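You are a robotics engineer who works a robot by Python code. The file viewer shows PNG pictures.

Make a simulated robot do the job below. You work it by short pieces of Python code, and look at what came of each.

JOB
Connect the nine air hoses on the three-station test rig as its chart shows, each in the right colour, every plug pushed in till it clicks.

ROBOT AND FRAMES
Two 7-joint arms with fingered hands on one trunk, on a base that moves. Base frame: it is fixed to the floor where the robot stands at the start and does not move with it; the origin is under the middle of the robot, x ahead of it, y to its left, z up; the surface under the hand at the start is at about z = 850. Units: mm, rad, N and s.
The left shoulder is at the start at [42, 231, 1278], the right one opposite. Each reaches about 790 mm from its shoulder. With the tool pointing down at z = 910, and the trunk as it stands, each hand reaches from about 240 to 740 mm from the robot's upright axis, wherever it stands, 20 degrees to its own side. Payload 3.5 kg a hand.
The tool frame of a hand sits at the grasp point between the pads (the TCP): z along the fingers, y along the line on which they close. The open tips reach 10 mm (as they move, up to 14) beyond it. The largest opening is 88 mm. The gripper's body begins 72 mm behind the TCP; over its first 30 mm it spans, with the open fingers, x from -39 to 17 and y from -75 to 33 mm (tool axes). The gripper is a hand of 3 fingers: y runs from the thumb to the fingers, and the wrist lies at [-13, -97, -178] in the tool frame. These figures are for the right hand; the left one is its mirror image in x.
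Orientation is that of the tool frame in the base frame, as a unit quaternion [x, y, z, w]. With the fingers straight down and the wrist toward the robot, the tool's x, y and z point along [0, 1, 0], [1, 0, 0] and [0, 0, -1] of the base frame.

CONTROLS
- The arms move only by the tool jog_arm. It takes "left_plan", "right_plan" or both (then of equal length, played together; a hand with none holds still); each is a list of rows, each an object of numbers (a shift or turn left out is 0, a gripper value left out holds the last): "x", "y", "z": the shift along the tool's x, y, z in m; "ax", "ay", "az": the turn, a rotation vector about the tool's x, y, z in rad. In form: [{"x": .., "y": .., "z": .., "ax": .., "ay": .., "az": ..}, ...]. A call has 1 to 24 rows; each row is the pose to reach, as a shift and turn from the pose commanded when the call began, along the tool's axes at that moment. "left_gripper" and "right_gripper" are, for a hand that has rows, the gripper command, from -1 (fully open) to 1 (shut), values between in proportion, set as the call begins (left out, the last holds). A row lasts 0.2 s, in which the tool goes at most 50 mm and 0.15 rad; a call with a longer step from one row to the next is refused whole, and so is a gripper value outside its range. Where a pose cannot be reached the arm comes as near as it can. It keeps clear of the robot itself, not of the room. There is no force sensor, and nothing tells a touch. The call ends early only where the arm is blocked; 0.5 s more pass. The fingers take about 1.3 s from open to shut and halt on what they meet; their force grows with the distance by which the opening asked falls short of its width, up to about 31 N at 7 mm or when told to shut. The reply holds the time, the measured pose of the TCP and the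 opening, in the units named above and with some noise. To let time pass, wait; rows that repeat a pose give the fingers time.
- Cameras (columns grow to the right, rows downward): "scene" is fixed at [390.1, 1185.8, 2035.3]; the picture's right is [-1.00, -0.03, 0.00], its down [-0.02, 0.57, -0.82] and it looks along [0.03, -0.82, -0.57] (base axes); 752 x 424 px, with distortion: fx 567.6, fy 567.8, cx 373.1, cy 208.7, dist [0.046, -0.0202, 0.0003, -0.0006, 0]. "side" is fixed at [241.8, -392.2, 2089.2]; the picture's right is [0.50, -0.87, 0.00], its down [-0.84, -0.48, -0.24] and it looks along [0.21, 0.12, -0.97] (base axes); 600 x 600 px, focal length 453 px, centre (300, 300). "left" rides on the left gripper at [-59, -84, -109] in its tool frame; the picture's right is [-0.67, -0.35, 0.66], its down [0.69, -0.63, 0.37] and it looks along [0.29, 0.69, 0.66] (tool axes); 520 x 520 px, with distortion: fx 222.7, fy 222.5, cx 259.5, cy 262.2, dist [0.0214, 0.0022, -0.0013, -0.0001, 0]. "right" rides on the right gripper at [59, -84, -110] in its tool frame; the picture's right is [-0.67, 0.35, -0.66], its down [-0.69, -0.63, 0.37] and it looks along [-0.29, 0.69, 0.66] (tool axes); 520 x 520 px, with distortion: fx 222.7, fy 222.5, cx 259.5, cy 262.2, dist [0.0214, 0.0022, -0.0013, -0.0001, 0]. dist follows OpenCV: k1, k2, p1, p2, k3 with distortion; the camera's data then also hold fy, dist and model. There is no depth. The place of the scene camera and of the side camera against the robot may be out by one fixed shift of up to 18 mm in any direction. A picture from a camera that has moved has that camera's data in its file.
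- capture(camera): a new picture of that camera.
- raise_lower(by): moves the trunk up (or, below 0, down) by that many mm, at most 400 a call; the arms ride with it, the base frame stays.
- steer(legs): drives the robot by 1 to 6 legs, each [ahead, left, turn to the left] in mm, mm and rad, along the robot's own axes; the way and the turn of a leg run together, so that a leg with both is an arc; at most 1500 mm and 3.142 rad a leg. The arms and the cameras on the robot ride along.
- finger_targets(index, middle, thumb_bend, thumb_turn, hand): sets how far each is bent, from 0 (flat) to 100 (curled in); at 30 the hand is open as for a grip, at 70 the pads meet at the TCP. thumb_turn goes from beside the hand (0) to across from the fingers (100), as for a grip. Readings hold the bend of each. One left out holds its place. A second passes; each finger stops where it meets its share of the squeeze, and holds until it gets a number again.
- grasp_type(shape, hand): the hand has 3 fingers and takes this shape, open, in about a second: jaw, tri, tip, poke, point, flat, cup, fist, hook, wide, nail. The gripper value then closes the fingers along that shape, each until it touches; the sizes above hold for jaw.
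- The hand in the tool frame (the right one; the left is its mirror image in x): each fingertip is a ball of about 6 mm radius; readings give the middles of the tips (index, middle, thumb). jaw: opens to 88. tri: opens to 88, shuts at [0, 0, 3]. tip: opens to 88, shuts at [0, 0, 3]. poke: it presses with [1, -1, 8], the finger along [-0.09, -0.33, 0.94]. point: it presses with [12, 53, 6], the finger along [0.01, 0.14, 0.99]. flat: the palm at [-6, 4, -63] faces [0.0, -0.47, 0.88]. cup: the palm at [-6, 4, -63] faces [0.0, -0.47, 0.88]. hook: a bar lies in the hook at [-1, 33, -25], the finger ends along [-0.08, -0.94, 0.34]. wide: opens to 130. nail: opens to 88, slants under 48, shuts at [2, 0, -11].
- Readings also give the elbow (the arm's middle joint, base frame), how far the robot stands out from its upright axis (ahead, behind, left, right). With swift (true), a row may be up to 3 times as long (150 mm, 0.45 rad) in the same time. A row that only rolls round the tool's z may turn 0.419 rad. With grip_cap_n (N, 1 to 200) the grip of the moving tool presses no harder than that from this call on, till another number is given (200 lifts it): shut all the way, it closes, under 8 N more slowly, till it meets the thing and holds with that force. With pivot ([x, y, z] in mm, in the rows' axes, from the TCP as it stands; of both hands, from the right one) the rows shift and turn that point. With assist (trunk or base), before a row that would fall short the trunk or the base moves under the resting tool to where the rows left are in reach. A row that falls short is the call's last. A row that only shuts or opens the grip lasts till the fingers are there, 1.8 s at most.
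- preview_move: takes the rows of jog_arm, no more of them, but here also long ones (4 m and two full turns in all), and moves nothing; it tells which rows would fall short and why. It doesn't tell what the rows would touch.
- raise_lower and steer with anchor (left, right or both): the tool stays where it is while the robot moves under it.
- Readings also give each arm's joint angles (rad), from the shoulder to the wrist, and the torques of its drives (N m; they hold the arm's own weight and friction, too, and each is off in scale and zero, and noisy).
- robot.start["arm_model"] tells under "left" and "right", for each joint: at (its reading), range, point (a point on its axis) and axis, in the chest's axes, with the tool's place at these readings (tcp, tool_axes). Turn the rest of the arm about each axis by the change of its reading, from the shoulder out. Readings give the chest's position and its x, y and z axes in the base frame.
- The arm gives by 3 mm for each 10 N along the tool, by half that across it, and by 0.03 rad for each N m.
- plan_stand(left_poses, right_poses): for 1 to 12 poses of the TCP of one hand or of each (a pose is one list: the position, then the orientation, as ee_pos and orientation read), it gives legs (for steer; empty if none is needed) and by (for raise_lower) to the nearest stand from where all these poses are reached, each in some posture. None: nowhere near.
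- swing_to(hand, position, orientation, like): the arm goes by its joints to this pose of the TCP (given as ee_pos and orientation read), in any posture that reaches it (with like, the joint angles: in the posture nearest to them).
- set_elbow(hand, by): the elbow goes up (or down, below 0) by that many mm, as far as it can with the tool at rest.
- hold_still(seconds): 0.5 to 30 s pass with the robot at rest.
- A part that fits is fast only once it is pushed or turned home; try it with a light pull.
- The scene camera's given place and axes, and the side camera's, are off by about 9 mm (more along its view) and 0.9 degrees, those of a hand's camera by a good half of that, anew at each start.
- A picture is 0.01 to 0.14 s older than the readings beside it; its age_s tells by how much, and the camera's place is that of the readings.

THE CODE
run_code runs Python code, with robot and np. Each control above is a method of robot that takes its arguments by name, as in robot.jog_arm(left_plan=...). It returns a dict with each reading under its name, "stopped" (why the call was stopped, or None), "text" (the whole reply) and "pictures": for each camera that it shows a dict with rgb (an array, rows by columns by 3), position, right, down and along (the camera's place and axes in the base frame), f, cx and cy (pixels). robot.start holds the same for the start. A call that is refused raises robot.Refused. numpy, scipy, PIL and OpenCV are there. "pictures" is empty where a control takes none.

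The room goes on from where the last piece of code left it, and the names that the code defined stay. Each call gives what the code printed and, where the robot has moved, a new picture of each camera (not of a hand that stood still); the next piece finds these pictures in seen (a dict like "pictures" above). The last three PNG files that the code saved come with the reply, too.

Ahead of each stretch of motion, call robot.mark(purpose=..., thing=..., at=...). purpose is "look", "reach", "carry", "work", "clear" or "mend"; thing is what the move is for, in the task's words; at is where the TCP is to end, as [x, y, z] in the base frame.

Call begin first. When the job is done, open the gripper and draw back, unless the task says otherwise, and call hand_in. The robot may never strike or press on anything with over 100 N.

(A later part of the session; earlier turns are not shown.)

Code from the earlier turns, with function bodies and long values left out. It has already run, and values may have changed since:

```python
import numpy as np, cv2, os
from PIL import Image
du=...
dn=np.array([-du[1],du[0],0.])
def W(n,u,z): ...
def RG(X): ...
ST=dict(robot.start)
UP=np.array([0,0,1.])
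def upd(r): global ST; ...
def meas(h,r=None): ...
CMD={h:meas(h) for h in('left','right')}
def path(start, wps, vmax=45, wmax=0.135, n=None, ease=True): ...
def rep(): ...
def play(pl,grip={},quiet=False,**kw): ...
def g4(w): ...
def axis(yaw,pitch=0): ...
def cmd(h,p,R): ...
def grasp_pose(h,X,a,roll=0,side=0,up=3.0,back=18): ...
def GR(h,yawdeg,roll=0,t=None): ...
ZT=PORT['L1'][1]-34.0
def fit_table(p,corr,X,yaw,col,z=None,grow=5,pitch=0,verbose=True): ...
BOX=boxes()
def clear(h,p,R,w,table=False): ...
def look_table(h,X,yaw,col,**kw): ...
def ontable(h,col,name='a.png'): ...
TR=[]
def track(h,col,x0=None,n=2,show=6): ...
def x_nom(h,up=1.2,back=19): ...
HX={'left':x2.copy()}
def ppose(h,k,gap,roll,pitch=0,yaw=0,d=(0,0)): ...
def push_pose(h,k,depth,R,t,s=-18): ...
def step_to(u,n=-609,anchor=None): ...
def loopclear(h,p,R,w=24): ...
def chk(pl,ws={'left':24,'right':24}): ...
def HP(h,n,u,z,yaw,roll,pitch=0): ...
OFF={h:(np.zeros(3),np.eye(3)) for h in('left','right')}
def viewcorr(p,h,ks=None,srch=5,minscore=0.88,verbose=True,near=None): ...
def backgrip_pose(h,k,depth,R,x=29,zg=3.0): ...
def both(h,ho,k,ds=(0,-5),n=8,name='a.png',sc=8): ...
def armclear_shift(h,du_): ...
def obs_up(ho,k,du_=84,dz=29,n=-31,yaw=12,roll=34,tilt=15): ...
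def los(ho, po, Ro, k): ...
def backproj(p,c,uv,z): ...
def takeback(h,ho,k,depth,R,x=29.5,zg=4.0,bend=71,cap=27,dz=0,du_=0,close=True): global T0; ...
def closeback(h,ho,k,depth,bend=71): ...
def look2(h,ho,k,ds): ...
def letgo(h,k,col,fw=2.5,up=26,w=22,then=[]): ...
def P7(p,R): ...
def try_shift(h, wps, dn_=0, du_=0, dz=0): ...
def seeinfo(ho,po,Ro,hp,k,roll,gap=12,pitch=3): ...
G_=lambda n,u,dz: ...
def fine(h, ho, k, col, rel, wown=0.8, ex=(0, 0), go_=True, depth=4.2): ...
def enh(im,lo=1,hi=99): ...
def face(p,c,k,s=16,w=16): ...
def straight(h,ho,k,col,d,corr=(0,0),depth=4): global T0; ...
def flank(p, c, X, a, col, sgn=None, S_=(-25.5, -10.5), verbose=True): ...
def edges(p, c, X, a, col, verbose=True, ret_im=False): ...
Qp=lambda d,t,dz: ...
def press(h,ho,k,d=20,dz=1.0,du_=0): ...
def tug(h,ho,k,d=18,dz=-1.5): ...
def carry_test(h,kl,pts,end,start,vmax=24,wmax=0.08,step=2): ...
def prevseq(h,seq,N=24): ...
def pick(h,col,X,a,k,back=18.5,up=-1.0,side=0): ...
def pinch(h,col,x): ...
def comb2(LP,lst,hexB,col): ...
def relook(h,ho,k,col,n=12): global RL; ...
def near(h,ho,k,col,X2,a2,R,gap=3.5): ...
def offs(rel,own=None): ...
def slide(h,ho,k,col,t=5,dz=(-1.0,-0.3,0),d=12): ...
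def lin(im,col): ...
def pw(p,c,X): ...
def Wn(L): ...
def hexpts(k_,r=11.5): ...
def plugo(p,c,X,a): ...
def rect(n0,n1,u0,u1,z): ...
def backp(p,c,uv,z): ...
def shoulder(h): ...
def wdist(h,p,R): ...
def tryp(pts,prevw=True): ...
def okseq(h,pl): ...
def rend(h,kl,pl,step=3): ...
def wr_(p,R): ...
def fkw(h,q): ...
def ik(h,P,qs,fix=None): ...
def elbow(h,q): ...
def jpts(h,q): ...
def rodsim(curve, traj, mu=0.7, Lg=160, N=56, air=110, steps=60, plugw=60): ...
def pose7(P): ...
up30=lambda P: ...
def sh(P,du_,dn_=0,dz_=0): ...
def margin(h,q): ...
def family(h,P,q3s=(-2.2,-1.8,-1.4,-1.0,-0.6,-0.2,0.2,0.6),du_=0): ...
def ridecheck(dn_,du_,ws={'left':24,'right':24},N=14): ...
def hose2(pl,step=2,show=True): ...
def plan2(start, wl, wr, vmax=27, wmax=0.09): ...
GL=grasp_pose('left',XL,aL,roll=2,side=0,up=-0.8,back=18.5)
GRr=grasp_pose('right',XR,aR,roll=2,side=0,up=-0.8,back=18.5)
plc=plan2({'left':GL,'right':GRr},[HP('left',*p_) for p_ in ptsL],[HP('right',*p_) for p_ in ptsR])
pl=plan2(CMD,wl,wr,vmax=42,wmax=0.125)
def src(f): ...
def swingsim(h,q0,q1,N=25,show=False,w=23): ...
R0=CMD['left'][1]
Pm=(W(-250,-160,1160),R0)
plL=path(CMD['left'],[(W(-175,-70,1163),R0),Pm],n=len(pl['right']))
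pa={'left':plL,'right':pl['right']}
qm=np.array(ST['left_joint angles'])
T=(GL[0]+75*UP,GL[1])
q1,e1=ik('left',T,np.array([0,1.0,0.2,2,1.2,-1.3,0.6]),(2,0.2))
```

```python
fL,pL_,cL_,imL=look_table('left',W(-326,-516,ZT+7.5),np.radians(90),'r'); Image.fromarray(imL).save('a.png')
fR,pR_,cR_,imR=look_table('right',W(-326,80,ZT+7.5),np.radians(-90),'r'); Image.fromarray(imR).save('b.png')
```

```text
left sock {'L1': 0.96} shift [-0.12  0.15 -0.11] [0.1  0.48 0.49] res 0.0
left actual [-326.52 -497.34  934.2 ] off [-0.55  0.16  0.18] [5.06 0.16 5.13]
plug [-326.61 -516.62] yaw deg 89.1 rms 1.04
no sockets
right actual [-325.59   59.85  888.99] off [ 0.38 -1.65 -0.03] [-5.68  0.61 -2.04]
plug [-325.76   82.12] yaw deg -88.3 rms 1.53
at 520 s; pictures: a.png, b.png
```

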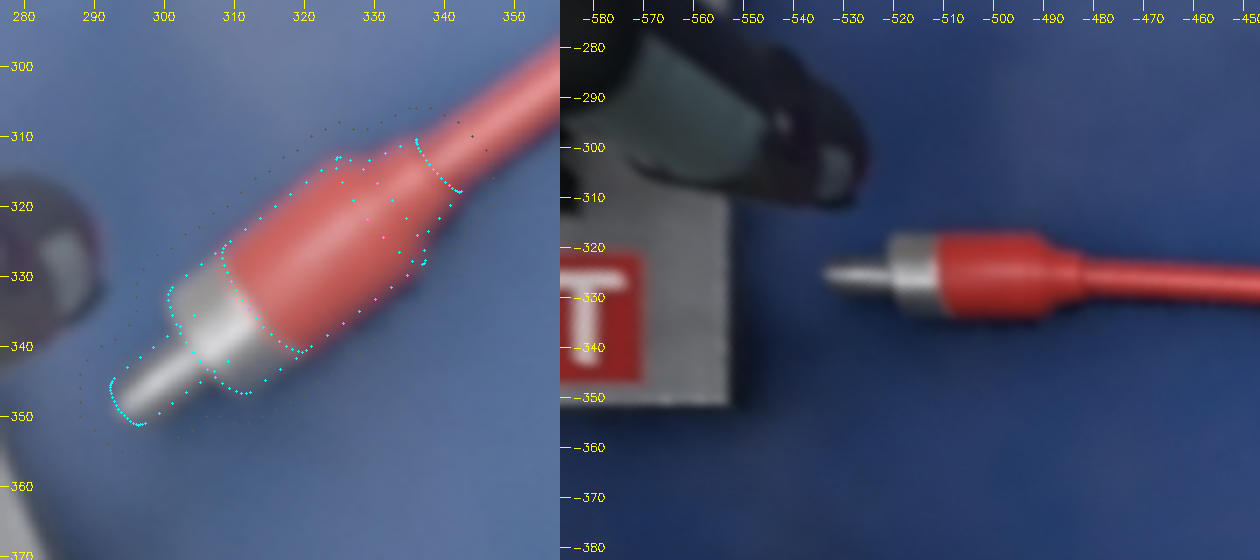

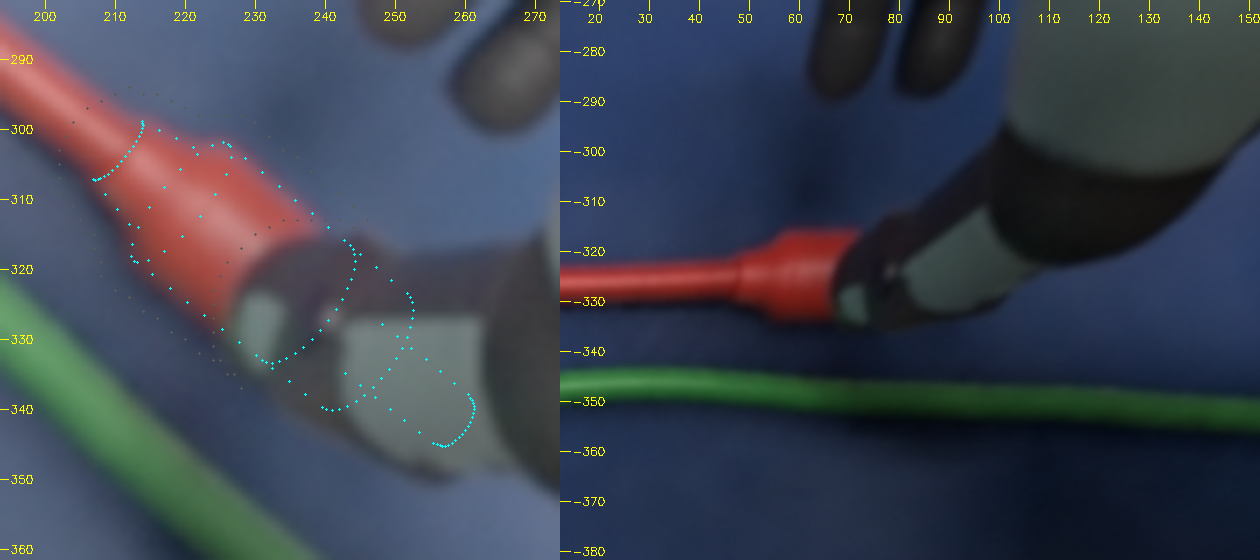

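```python
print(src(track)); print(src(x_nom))
gL=grasp_pose('left',fL[0],fL[1],roll=2,side=0,up=-1.0,back=18.5)
gR=grasp_pose('right',fR[0],axis(np.radians(-89)),roll=2,side=0,up=-1.0,back=18.5)
th=np.array(ST['right_fingertips'][2]); tc=RG(gR[0]+gR[1]@th); ax_n=RG(fR[0]-18.5*fR[1])[0]; print('thumb at nominal',tc.round(1),'axis n',ax_n)
wr=[]
for o,z in((-14.5,873),(-14,866),(-12.6,861.3),(-11.2,tc[2])):
    wr.append(cmd('right',gR[0]+(ax_n+o-tc[0])*dn+(z-tc[2])*UP,gR[1]))
wl=[cmd('left',gL[0]+d*UP,gL[1]) for d in(34,15,5,0)]
pd=plan2(CMD,wl,wr,vmax=10,wmax=0.05)
for hh in pd: print(hh,[RG(p).round(1) for p,R in pd[hh]])
print(clear('left',*gL,23)[:2])
robot.mark(purpose='reach',thing='last red hose, both plugs',at=[float(v) for v in gL[0]])
play(pd)
xL,_=ontable('left','r','a.png'); xR,_=ontable('right','r','b.png'); print(ST['left_fingertips'],ST['right_fingertips'])
```

```text
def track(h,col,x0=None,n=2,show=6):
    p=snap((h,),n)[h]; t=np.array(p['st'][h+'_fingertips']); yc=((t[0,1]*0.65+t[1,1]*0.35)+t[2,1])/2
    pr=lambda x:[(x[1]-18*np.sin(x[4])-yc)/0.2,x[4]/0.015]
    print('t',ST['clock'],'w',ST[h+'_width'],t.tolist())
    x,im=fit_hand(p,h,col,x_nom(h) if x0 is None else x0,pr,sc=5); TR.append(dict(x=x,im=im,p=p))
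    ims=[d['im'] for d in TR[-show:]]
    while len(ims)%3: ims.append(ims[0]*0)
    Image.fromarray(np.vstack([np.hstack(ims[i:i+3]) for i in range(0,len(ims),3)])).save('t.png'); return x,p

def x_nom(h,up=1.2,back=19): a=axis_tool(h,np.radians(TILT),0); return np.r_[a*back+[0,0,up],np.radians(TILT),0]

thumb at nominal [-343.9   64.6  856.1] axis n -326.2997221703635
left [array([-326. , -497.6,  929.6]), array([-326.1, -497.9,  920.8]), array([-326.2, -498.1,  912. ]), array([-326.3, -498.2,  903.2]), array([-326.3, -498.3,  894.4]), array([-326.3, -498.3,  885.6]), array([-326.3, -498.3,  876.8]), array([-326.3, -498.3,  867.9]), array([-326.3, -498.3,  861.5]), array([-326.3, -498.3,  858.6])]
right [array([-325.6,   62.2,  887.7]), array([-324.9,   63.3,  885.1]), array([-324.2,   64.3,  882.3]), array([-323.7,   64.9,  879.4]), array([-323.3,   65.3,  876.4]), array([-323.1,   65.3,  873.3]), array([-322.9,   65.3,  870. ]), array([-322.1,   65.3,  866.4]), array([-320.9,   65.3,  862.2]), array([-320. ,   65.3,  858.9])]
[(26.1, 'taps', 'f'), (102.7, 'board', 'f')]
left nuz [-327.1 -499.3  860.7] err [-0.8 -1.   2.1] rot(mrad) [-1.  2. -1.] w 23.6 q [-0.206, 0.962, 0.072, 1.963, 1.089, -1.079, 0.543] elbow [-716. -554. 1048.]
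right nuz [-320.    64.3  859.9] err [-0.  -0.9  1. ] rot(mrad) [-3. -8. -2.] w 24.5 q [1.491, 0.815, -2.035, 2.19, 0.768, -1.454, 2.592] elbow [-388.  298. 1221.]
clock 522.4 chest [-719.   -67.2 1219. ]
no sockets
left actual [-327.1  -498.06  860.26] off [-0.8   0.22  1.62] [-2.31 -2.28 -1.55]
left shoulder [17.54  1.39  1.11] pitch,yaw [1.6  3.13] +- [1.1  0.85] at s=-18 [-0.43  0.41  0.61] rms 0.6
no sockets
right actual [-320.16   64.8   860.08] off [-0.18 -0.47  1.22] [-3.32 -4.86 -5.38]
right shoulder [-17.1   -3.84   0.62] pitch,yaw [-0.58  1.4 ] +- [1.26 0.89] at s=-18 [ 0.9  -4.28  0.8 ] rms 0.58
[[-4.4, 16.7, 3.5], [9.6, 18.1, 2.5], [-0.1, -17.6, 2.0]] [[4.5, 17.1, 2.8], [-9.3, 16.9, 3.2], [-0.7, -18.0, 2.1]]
at 522 s; pictures: scene, right, left, side, a.png, b.png
```

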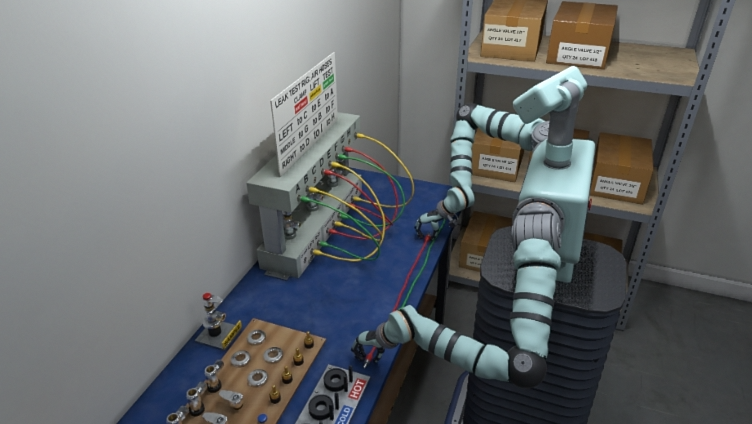

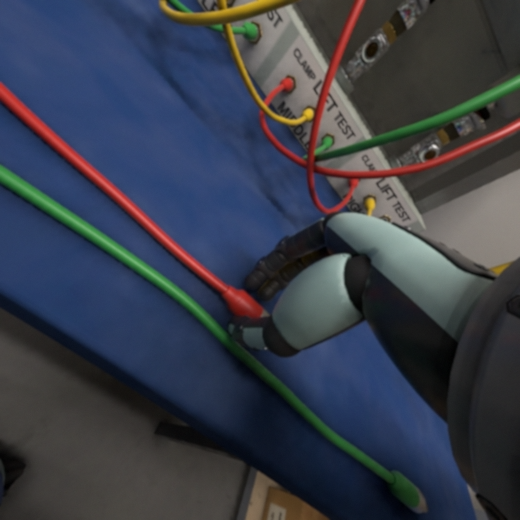

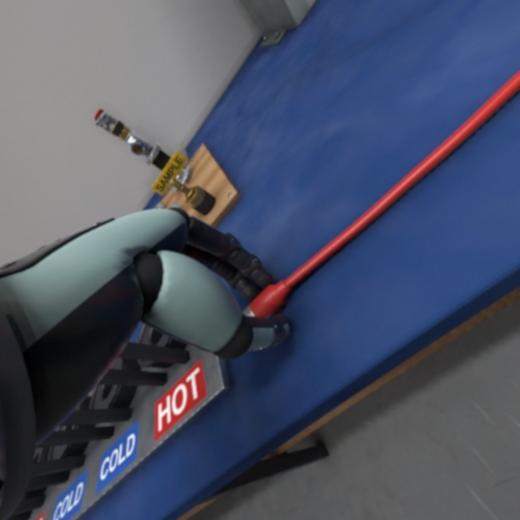

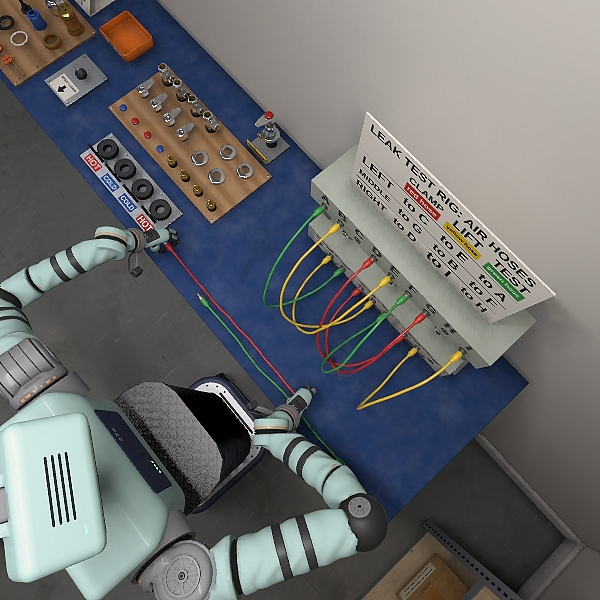

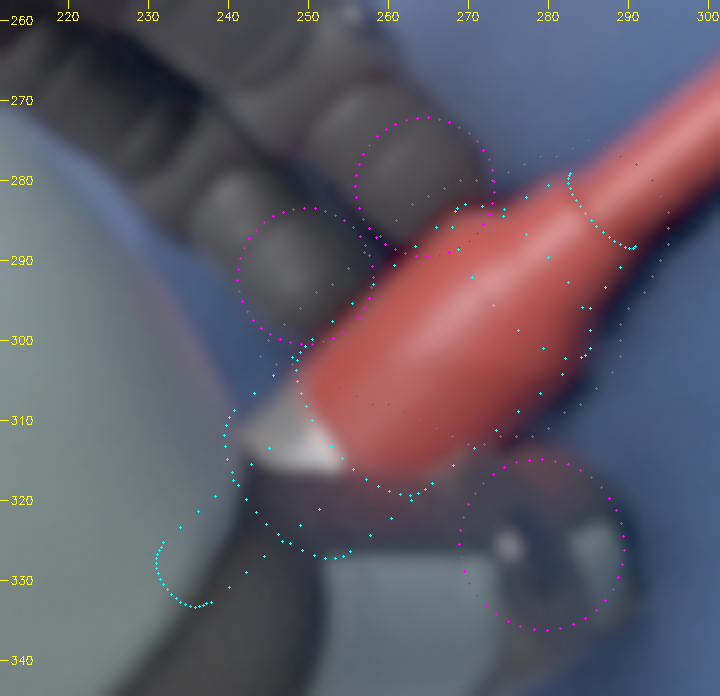

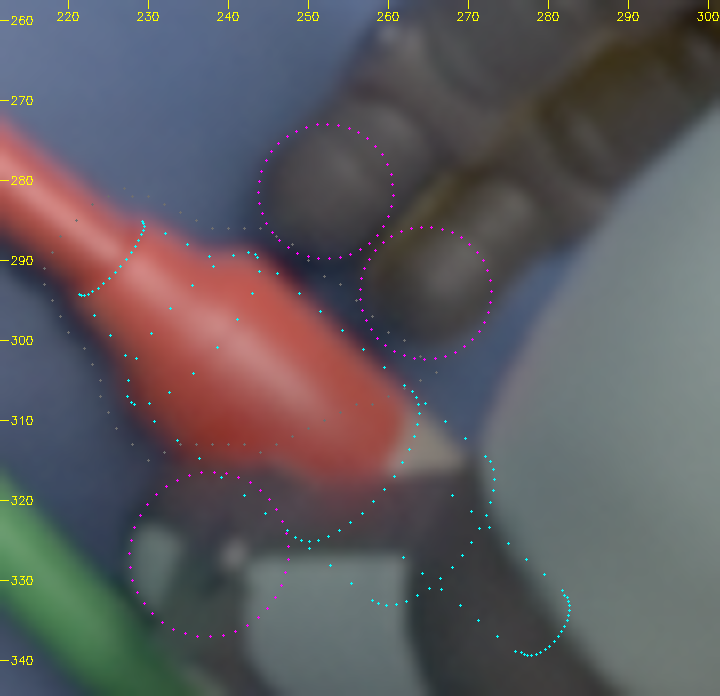

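```python
robot.mark(purpose='reach',thing='last red hose, both plugs',at=[float(v) for v in gL[0]])
play({'left':[(CMD['left'][0]+1.4*du+0.6*UP,CMD['left'][1])],'right':[(CMD['right'][0]-1.7*du,CMD['right'][1])]},quiet=True)
play({hh:[CMD[hh]] for hh in('left','right')},{'left':g4(4),'right':g4(4)},quiet=True,grip_cap_n=16)
TR.clear(); xL,_=track('left','r',xL); xR,_=track('right','r',np.r_[xR[0],-1.5,xR[2:]],show=3); rep()
```

```text
t 524.3 w 11.4 [[-4.3, 11.2, 2.9], [9.6, 11.4, 3.4], [0.4, -10.0, 1.6]]
left shoulder [19.95  0.36  1.55] pitch,yaw [-0.58 -1.63] +- [0.54 0.52] at s=-18 [1.96 0.87 1.73] rms 0.64
t 524.3 w 10.5 [[6.2, 8.6, 3.3], [-8.8, 9.6, 2.5], [-2.5, -12.4, 1.5]]
right shoulder [-18.79  -1.28  -0.55] pitch,yaw [-5.64  0.93] +- [1.04 0.72] at s=-18 [-0.88 -1.57  1.22] rms 0.54
left nuz [-327.5 -496.6  860.2] err [-1.2  0.3  1. ] rot(mrad) [-3.  1. -1.] w 11.4 q [-0.204, 0.958, 0.07, 1.967, 1.084, -1.08, 0.548] elbow [-714. -555. 1046.]
right nuz [-320.9   62.   859.9] err [-1.  -1.6  1. ] rot(mrad) [-1. -4. -4.] w 10.5 q [1.487, 0.81, -2.032, 2.192, 0.768, -1.459, 2.595] elbow [-385.  297. 1217.]
clock 524.3 chest [-719.5  -67.6 1218.9]
at 524 s; pictures: scene, right, left, side, t.png
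```

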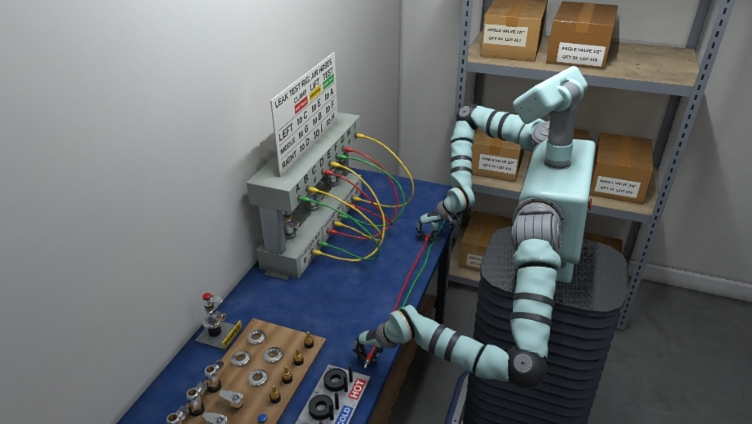

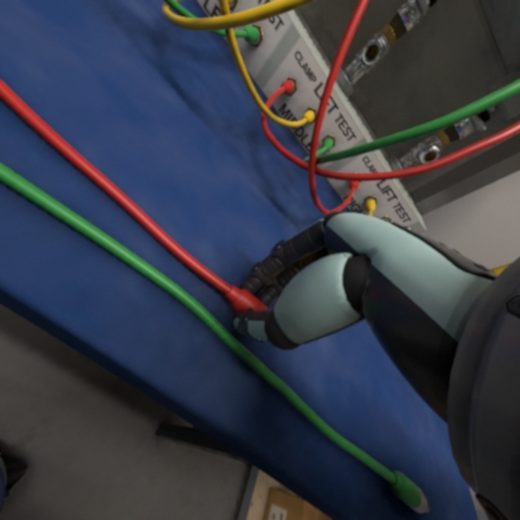

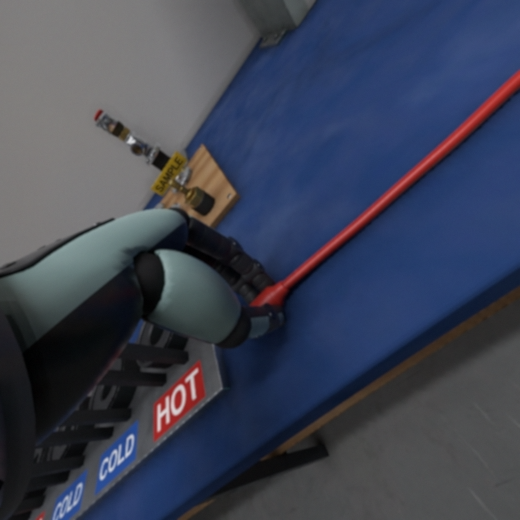

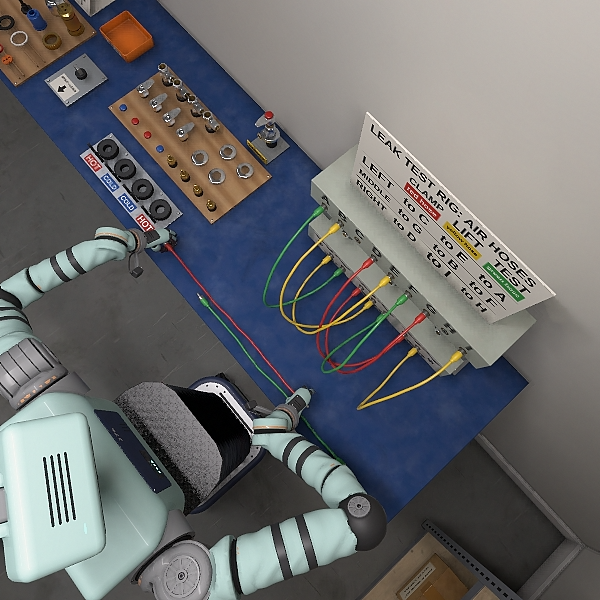

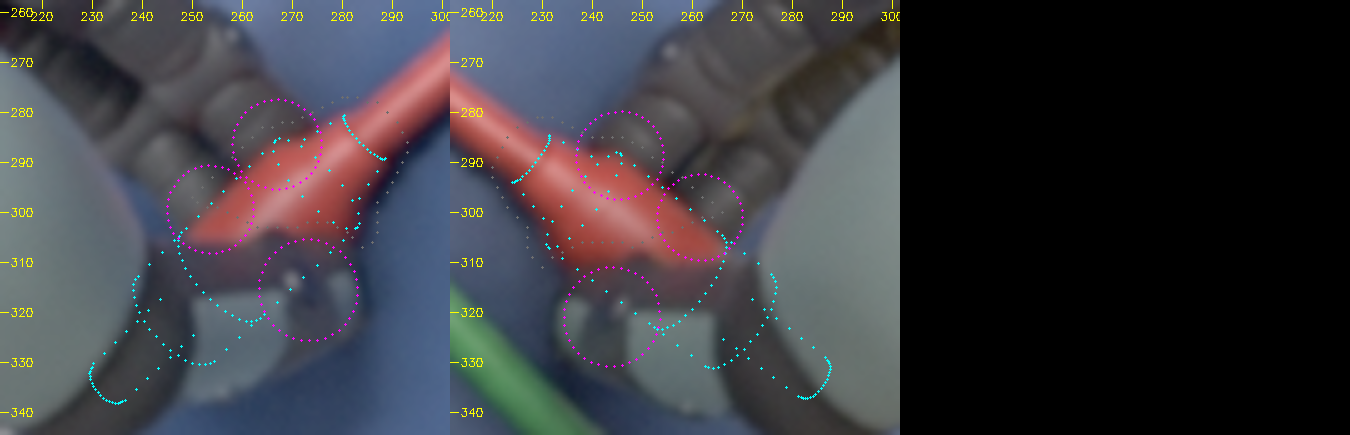

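```python
HX['left']=np.array([19.9,0.0,1.2,-0.02,-0.03]); HX['right']=np.array([-18.9,-1.9,0.8,-0.04,-0.01])
for hh in('left','right'): OFF[hh]=(np.zeros(3),np.eye(3))
ptsL=[(-316,-511,892,89,3,8),(-270,-474,950,81,5,16),(-228,-408,952,65,7,14),(-196,-336,920,46,9,7),(-172,-270,893,26,11,3)]
ptsR=[(-313,77,892,-88,2,8),(-292,88,990,-77,2,22),(-268,70,1088,-54,2,30),(-233,12,1156,-30,6,29),(-190,-55,1178,-10,14,23)]
wl=[HP('left',*p_) for p_ in ptsL]; wr=[HP('right',*p_) for p_ in ptsR]
plc=plan2(CMD,wl,wr); print(len(plc['left'])); chk(plc,{'left':11,'right':11}); Q=hose2(plc)
print(okseq('left',plc['left']),okseq('right',plc['right']))
```

```text
22
left least clearance ((31.3, 'taps', 'f'), 0) of 22
right least clearance ((163.9, 'plugD', 'f'), 21) of 22
hand gap 253.8
left loops ((63, 'L3A', 'p'), 21)
right loops ((26, 'M3F', 'f'), 4)
0 [-323 -515  870] [-319   80  869] span 523 apex -382 zmin 855 z over green 855 1000/R l 4.4 v -1.6 r 4.3 v -1.3 (np.float64(108.0), 'M3F')
2 [-305 -504  912] [-308   78  918] span 512 apex -368 zmin 855 z over green 855 1000/R l 4.9 v -3.3 r 5.0 v -3.5 (np.float64(80.0), 'M3F')
4 [-278 -483  946] [-296   88  972] span 503 apex -314 zmin 857 z over green 999 1000/R l 4.3 v -4.1 r 4.6 v -4.1 (np.float64(59.0), 'M3F')
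6 [-258 -458  951] [-286   85 1018] span 483 apex -320 zmin 864 z over green 999 1000/R l 4.7 v -4.5 r 5.6 v -4.9 (np.float64(55.0), 'M3F')
8 [-240 -431  952] [-277   78 1059] span 460 apex -331 zmin 870 z over green 999 1000/R l 5.1 v -4.9 r 6.3 v -5.4 (np.float64(62.0), 'M3F')
10 [-226 -403  952] [-266   68 1093] span 437 apex -343 zmin 878 z over green 886 1000/R l 5.3 v -5.1 r 6.8 v -5.8 (np.float64(73.0), 'M3F')
12 [-213 -376  942] [-254   49 1123] span 413 apex -355 zmin 883 z over green 884 1000/R l 5.4 v -5.2 r 7.3 v -6.0 (np.float64(88.0), 'M3F')
14 [-201 -349  926] [-240   24 1148] span 391 apex -364 zmin 884 z over green 886 1000/R l 5.2 v -5.1 r 7.2 v -5.8 (np.float64(105.0), 'L3A')
16 [-191 -322  914] [-225   -1 1163] span 370 apex -370 zmin 883 z over green 886 1000/R l 4.9 v -4.9 r 6.8 v -5.3 (np.float64(97.0), 'L3A')
18 [-181 -297  904] [-209  -26 1173] span 352 apex -373 zmin 883 z over green 888 1000/R l 4.4 v -4.4 r 6.4 v -5.0 (np.float64(89.0), 'L3A')
20 [-173 -274  895] [-193  -50 1178] span 337 apex -375 zmin 881 z over green 889 1000/R l 3.9 v -3.8 r 5.9 v -4.7 (np.float64(82.0), 'L3A')
21 [-172 -270  893] [-190  -55 1178] span 334 apex -375 zmin 880 z over green 889 1000/R l 3.8 v -3.7 r 5.8 v -4.7 (np.float64(80.0), 'L3A')
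OK OK
at 524 s; pictures: scene, side
```

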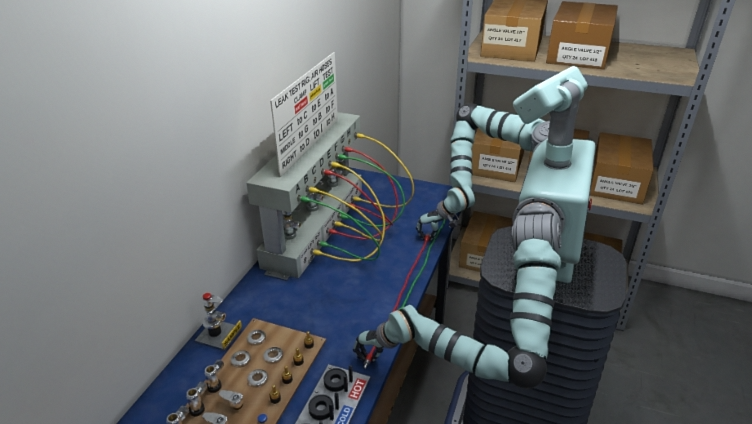

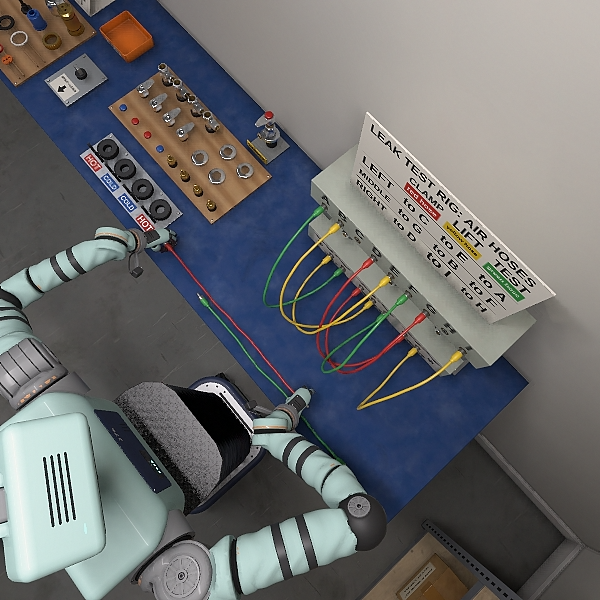

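```python
robot.mark(purpose='carry',thing='red hose to LEFT CLAMP port and port C',at=[float(v) for v in plc['left'][-1][0]])
play(plc)
TR.clear(); xL,_=track('left','r',HX['left']); xR,_=track('right','r',HX['right'],show=3)
ridecheck(98,-9,{'left':11,'right':11})
```

```text
left nuz [-191.  -264.2  892.8] err [-0.7 -2.2 -0.6] rot(mrad) [-0. -0. -3.] w 10.9 q [0.571, 0.742, -0.414, 1.513, 1.782, -1.253, -0.504] elbow [-507. -484. 1035.]
right nuz [-207.1  -61.5 1171.5] err [ 0.5 -2.1 -0.9] rot(mrad) [ 2.  2. -3.] w 10.4 q [1.902, 1.018, -1.576, 1.819, 2.068, -0.548, -0.316] elbow [-418.  311. 1352.]
clock 529.9 chest [-714.6  -66.1 1219.3]
t 529.9 w 10.9 [[-4.3, 11.2, 2.9], [9.6, 11.4, 3.4], [0.4, -10.0, 1.6]]
left shoulder [20.66  0.69  0.45] pitch,yaw [-3.01 -0.81] +- [0.88 0.65] at s=-18 [2.69 0.95 1.4 ] rms 0.67
t 529.9 w 10.4 [[5.2, 9.4, 2.7], [-8.8, 9.6, 2.5], [-1.5, -12.3, 1.7]]
right shoulder [-19.06  -1.06  -2.46] pitch,yaw [-10.97   0.64] +- [1.23 0.77] at s=-18 [-1.39 -1.26  0.96] rms 0.66
left loops (65, 'L3A', 'p') rig (29.8, 'table', 't') arm 130
right loops (49, 'R1D', 't') rig (75.2, 'plugD', 'f') arm 165
at 534 s; pictures: scene, right, left, side, t.png
```

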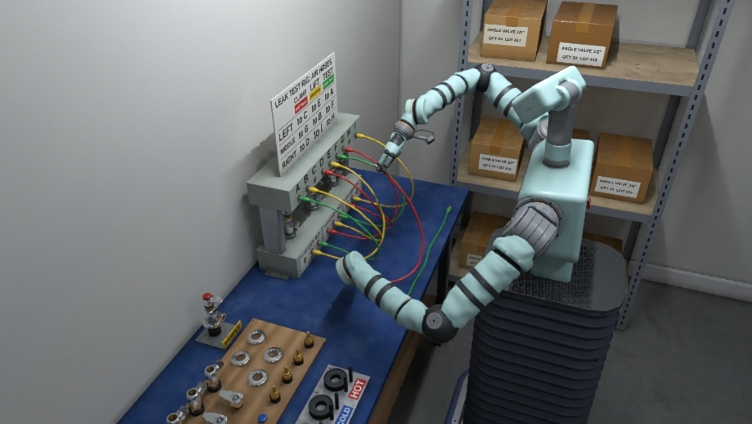

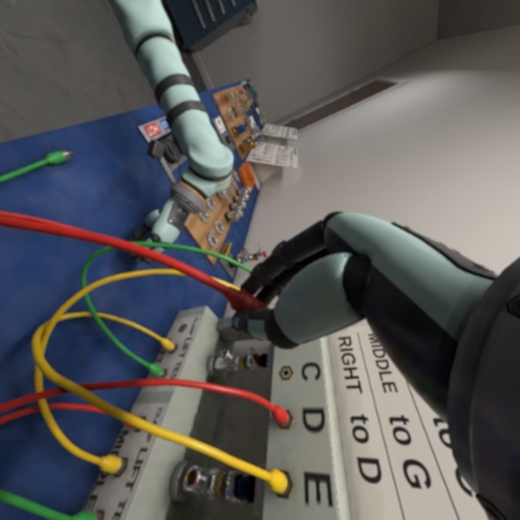

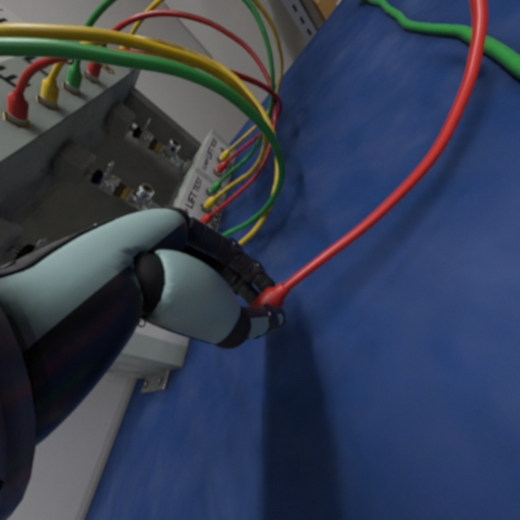

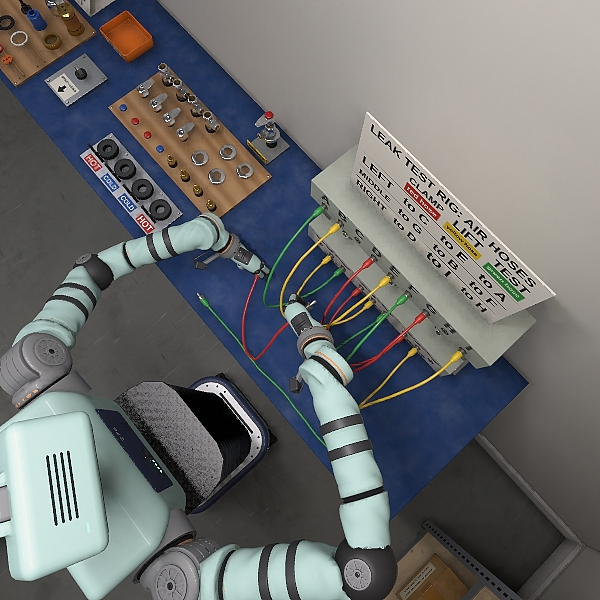

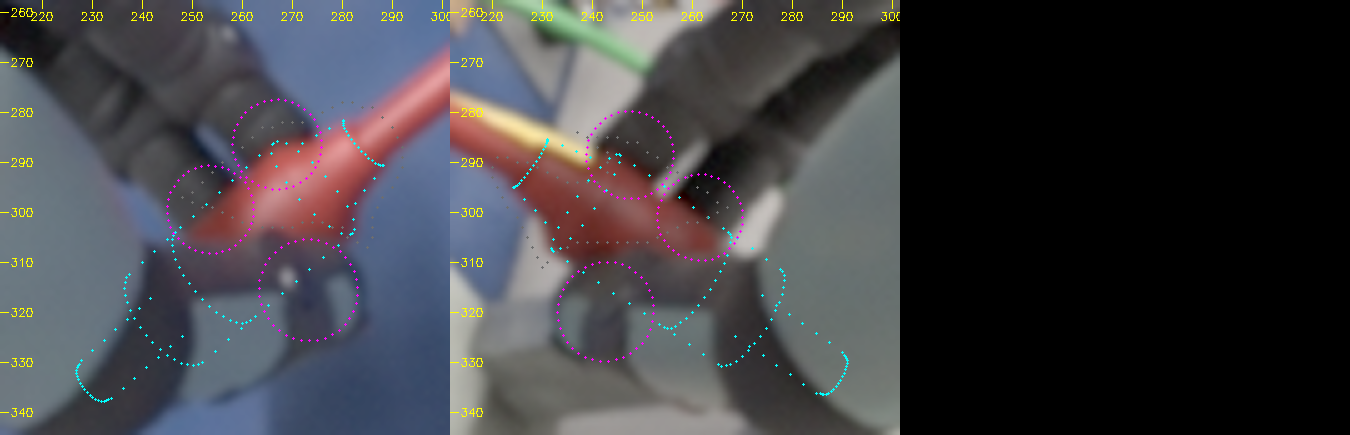

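```python
robot.mark(purpose='carry',thing='red hose to LEFT CLAMP port and port C',at=[float(v) for v in meas('left')[0]+98*dn-9*du])
step_to(-74,n=-611)
xL,_=track('left','r',xL); xR,_=track('right','r',xR,show=6); rep(); print(BOX)
```

```text
base [-609.7  -74.6    0. ] -0.0049 L [ -87. -272.  893.] R [-103.  -70. 1171.]
t 536.0 w 10.9 [[-4.3, 11.2, 2.9], [9.6, 11.4, 3.4], [0.4, -10.0, 1.6]]
left shoulder [20.66  0.69  0.45] pitch,yaw [-3.01 -0.81] +- [0.88 0.65] at s=-18 [2.69 0.95 1.4 ] rms 0.64
t 536.0 w 10.4 [[5.2, 9.4, 2.7], [-8.8, 9.6, 2.5], [-1.5, -12.3, 1.7]]
right shoulder [-18.5   -1.33  -4.28] pitch,yaw [-15.46  -0.04] +- [0.95 0.69] at s=-18 [-1.15 -1.31  0.52] rms 0.61
left nuz [ -86.7 -272.2  893.1] err [0. 0. 0.] rot(mrad) [0. 0. 0.] w 10.9 q [0.569, 0.742, -0.414, 1.517, 1.78, -1.253, -0.501] elbow [-405. -494. 1035.]
right nuz [-103.4  -69.6 1170.9] err [0. 0. 0.] rot(mrad) [0. 0. 0.] w 10.4 q [1.904, 1.019, -1.578, 1.824, 2.065, -0.546, -0.312] elbow [-316.  302. 1353.]
clock 536.0 chest [-611.3  -75.5 1218.2]
{'base': ((0.3, 150), (-270, 270), (850, 930.5)), 'beam': ((0.3, 150), (-270, 270), (1100, 1176)), 'chart': ((60, 66), (-210, 210), (1176, 1418)), 'colL': ((50, 112), (-268, -238), (930, 1100)), 'colR': ((50, 112), (238, 268), (930, 1100)), 'board': ((-190, 42), (-900, -474), (850, 905)), 'taps': ((-352, -232), (-900, -545), (850, 905)), 'spout-170': ((35, 60), (-182, -158), (970, 994)), 'lever-170': ((26, 60), (-177, -163), (1036, 1044)), 'valve-170': ((49, 100), (-195, -145), (930, 1100)), 'spout0': ((35, 60), (-12, 12), (970, 994)), 'lever0': ((26, 60), (-7, 7), (1036, 1044)), 'valve0': ((49, 100), (-25, 25), (930, 1100)), 'spout170': ((35, 60), (158, 182), (970, 994)), 'lever170': ((26, 60), (163, 177), (1036, 1044)), 'valve170': ((49, 100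), (145, 195), (930, 1100))}
at 537 s; pictures: scene, right, left, side, t.png
```

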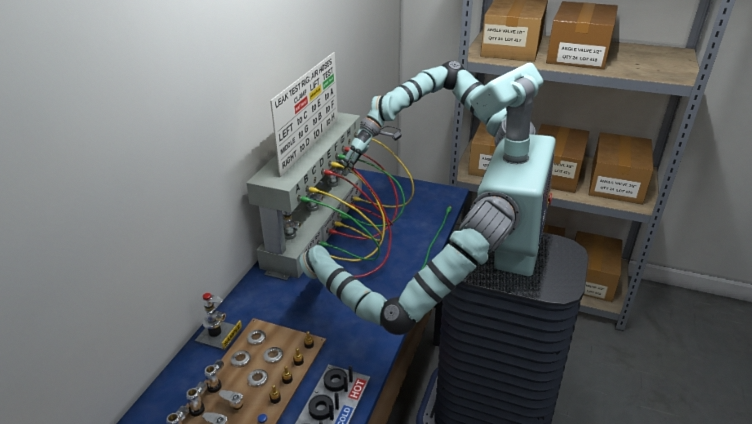

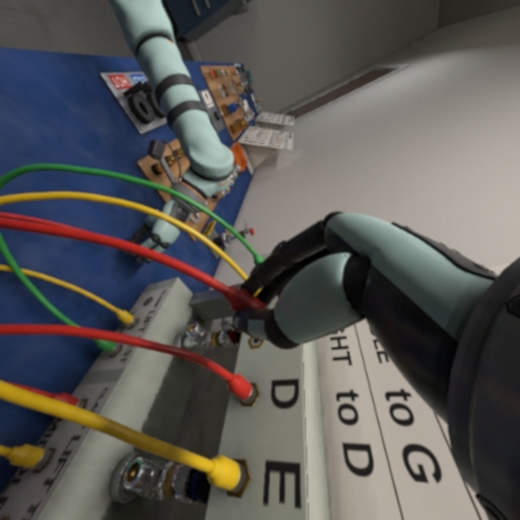

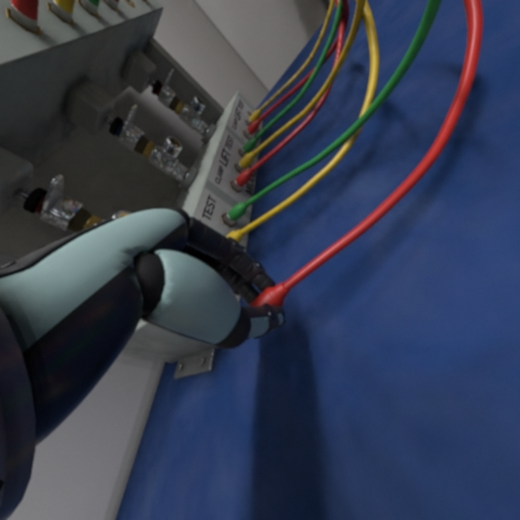

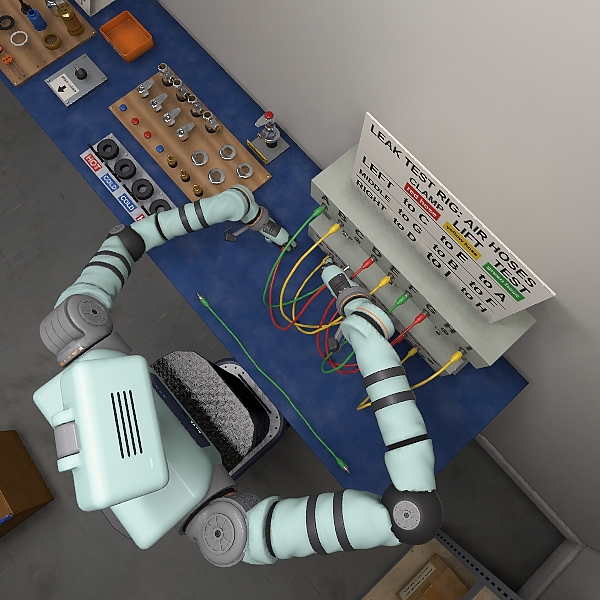

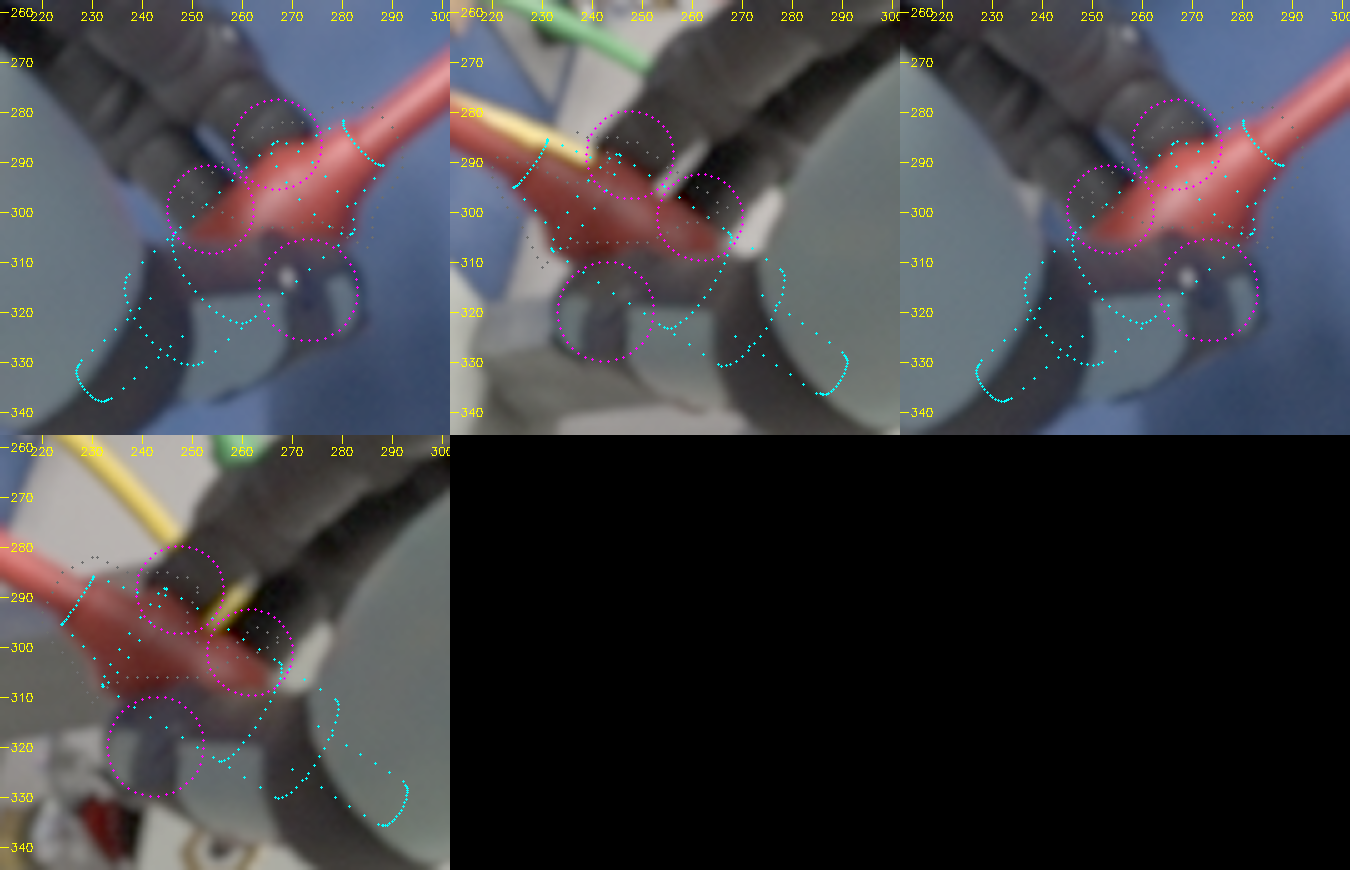

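```python
HX['left']=np.array([20.3,0.2,1.0,-0.03,-0.025]); HX['right']=np.array([-18.8,-1.6,-1.8,-0.16,0.0])
print('now',seeinfo('right',*CMD['right'],'left','L1',12))
for pt in[(-70,-70,1180,-8,14,25),(-50,-90,1178,-5,14,22),(-45,-110,1172,-3,12,18),(-45,-130,1172,0,12,18),(-45,-150,1172,0,16,18),(-40,-110,1165,0,5,12)]:
    P_=HP('right',*pt); print(pt,seeinfo('right',*P_,'left','L1',12),round(wdist('right',*P_)))
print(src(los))
```

```text
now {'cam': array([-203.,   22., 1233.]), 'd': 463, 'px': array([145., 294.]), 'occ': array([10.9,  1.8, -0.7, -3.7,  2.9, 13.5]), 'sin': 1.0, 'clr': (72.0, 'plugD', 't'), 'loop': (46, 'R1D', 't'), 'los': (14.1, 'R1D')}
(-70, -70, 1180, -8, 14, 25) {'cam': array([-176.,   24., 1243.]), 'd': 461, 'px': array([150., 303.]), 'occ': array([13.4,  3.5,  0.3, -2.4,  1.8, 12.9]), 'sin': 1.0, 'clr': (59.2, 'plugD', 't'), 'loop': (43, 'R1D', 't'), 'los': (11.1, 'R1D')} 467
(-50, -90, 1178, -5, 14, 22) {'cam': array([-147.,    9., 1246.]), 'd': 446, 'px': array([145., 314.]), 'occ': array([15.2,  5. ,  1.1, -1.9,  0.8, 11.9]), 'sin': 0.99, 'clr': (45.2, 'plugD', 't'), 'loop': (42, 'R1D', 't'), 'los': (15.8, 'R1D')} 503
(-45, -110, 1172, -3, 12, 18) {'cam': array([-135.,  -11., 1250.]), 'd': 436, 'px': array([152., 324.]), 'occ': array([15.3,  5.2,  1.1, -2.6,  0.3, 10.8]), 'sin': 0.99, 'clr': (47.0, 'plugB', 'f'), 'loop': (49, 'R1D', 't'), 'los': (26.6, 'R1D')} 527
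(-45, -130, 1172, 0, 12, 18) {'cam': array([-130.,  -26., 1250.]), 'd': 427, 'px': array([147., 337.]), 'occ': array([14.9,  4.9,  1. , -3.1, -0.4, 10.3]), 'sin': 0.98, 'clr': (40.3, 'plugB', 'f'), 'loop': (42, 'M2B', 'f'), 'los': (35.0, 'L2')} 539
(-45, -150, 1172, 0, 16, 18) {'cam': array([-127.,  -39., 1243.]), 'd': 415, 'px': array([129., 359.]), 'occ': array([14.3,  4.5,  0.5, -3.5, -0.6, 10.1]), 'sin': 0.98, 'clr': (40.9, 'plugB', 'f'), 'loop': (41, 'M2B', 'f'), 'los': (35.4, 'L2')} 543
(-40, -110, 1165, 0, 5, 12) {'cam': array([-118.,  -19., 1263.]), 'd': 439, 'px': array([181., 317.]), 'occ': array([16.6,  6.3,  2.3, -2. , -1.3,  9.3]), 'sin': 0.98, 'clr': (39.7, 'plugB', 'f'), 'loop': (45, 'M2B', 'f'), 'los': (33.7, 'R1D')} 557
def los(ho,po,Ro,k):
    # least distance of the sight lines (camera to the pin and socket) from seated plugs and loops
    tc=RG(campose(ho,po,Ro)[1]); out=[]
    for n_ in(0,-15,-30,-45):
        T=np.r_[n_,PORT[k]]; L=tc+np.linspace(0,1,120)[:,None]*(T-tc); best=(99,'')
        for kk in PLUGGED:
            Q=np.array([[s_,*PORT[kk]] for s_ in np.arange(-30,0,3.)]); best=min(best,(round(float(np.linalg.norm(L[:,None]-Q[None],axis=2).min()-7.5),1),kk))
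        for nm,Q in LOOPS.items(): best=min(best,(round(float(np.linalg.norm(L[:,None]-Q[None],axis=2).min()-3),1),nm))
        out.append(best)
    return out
at 537 s; pictures: none, as the robot has not moved
```

```python
for pt in[(-30,-90,1176,0,14,20),(-30,-100,1180,8,14,20),(-25,-100,1185,12,10,18),(-30,-70,1180,10,20,20)]:
    P_=HP('right',*pt)
    for rl in(12,20):
        s=seeinfo('right',*P_,'left','L1',rl); print(pt,rl,s['cam'],s['d'],s['px'],s['occ'],s['sin'],s['clr'],s['loop'],s['los'],round(wdist('right',*P_)))
for rl in(12,16,20):
    P_=ppose('left','L1',-8,rl,3); print(rl,clear('left',*P_,11,True)[:3],loopclear('left',*P_,22)[0],round(wdist('left',*P_)), round(wdist('left',*push_pose('left','L1',20,GR('left',0,rl,10),0))))
```

```text
(-30, -90, 1176, 0, 14, 20) 12 [-116.   17. 1247.] 443 [145. 315.] [18.6  7.9  3.8  0.2 -0.9  9.8] 0.99 (33.2, 'plugD', 't') (38, 'R1D', 't') (7.9, 'R1D') 537
(-30, -90, 1176, 0, 14, 20) 20 [-116.   17. 1247.] 443 [145. 315.] [20.7 10.6  7.   2.7 -0.9 10.5] 1.0 (33.2, 'plugD', 't') (38, 'R1D', 't') (7.9, 'R1D') 537
(-30, -100, 1180, 8, 14, 20) 12 [-100.   18. 1251.] 443 [145. 328.] [20.2  9.2  5.   1.2 -1.8  8.6] 0.99 (37.2, 'beam', 'f') (45, 'R1D', 't') (7.5, 'R1D') 558
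(-30, -100, 1180, 8, 14, 20) 20 [-100.   18. 1251.] 443 [145. 328.] [22.1 11.7  7.9  3.6 -1.6  9.8] 1.0 (37.2, 'beam', 'f') (45, 'R1D', 't') (7.5, 'R1D') 558
(-25, -100, 1185, 12, 10, 18) 12 [ -88.   16. 1266.] 452 [158. 323.] [21.3 10.1  5.8  1.7 -2.6  7.4] 0.99 (32.4, 'beam', 't') (50, 'R1D', 't') (12.8, 'R1D') 577
(-25, -100, 1185, 12, 10, 18) 20 [ -88.   16. 1266.] 452 [158. 323.] [23.  12.3  8.5  4.2 -2.2  9.1] 1.0 (32.4, 'beam', 't') (50, 'R1D', 't') (12.8, 'R1D') 577
(-30, -70, 1180, 10, 20, 20) 12 [ -90.   59. 1240.] 456 [145. 336.] [22.4 11.5  7.6  3.7 -2.1  9.2] 1.0 (32.6, 'plugD', 't') (36, 'R1D', 't') (10.9, 'R1D') 559
(-30, -70, 1180, 10, 20, 20) 20 [ -90.   59. 1240.] 456 [145. 336.] [23.3 13.8  9.3  4.7 -1.8  9.5] 0.99 (32.6, 'plugD', 't') (36, 'R1D', 't') (10.9, 'R1D') 559
12 [(8.5, 'base', 'f'), (20.9, 'plugL2', 'f'), (22.7, 'table', 't')] (22, 'L2E', 'f') 586 567
16 [(8.7, 'base', 'f'), (21.9, 'table', 't'), (22.0, 'plugL2', 'f')] (24, 'L2E', 'f') 590 571
20 [(8.7, 'base', 'f'), (21.1, 'table', 't'), (23.1, 'plugL2', 'f')] (24, 'L2E', 'f') 595 576
at 537 s; pictures: none, as the robot has not moved
```

```python
h,ho,k,col='left','right','L1','r'
OB=HP('right',-32,-105,1177,3,13,20); print(seeinfo('right',*OB,'left','L1',14))
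wl=[HP('left',-46,-238,890,8,13,3),ppose('left','L1',12,14,3)]; wr=[HP('right',-55,-86,1180,-3,13,26),OB]
pa=plan2(CMD,wl,wr,vmax=14,wmax=0.08); print(len(pa['left'])); chk(pa,{'left':11,'right':11}); Q=hose2(pa); print(okseq('left',pa['left']),okseq('right',pa['right']))
```

```text
{'cam': array([-113.,    5., 1250.]), 'd': 438, 'px': array([144., 322.]), 'occ': array([19. ,  8.2,  4.2,  0.6, -1. ,  9.7]), 'sin': 0.99, 'clr': (37.5, 'beam', 'f'), 'loop': (46, 'R1D', 't'), 'los': (15.7, 'R1D')}
8
left least clearance ((21.7, 'plugL2', 'f'), 7) of 8
right least clearance ((36.6, 'beam', 'f'), 7) of 8
hand gap 213.3
left loops ((27, 'L2E', 'f'), 7)
right loops ((45, 'R1D', 't'), 2)
0 [ -66 -275  893] [ -84  -66 1179] span 330 apex -268 zmin 877 z over green 999 1000/R l 4.4 v -4.3 r 5.0 v -3.3 (np.float64(35.0), 'L3A')
2 [ -57 -256  892] [ -70  -75 1180] span 320 apex -265 zmin 879 z over green 999 1000/R l 4.2 v -3.9 r 4.4 v -3.0 (np.float64(30.0), 'L3A')
4 [ -45 -237  890] [ -54  -87 1180] span 311 apex -259 zmin 879 z over green 999 1000/R l 4.0 v -3.4 r 3.9 v -3.0 (np.float64(23.0), 'L3A')
6 [ -30 -221  886] [ -36 -102 1178] span 304 apex -249 zmin 878 z over green 999 1000/R l 3.7 v -2.8 r 4.0 v -3.5 (np.float64(13.0), 'L3A')
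7 [ -27 -218  886] [ -32 -105 1177] span 303 apex -246 zmin 878 z over green 999 1000/R l 3.7 v -2.6 r 4.1 v -3.7 (np.float64(11.0), 'L3A')
OK OK
at 537 s; pictures: scene, side
```

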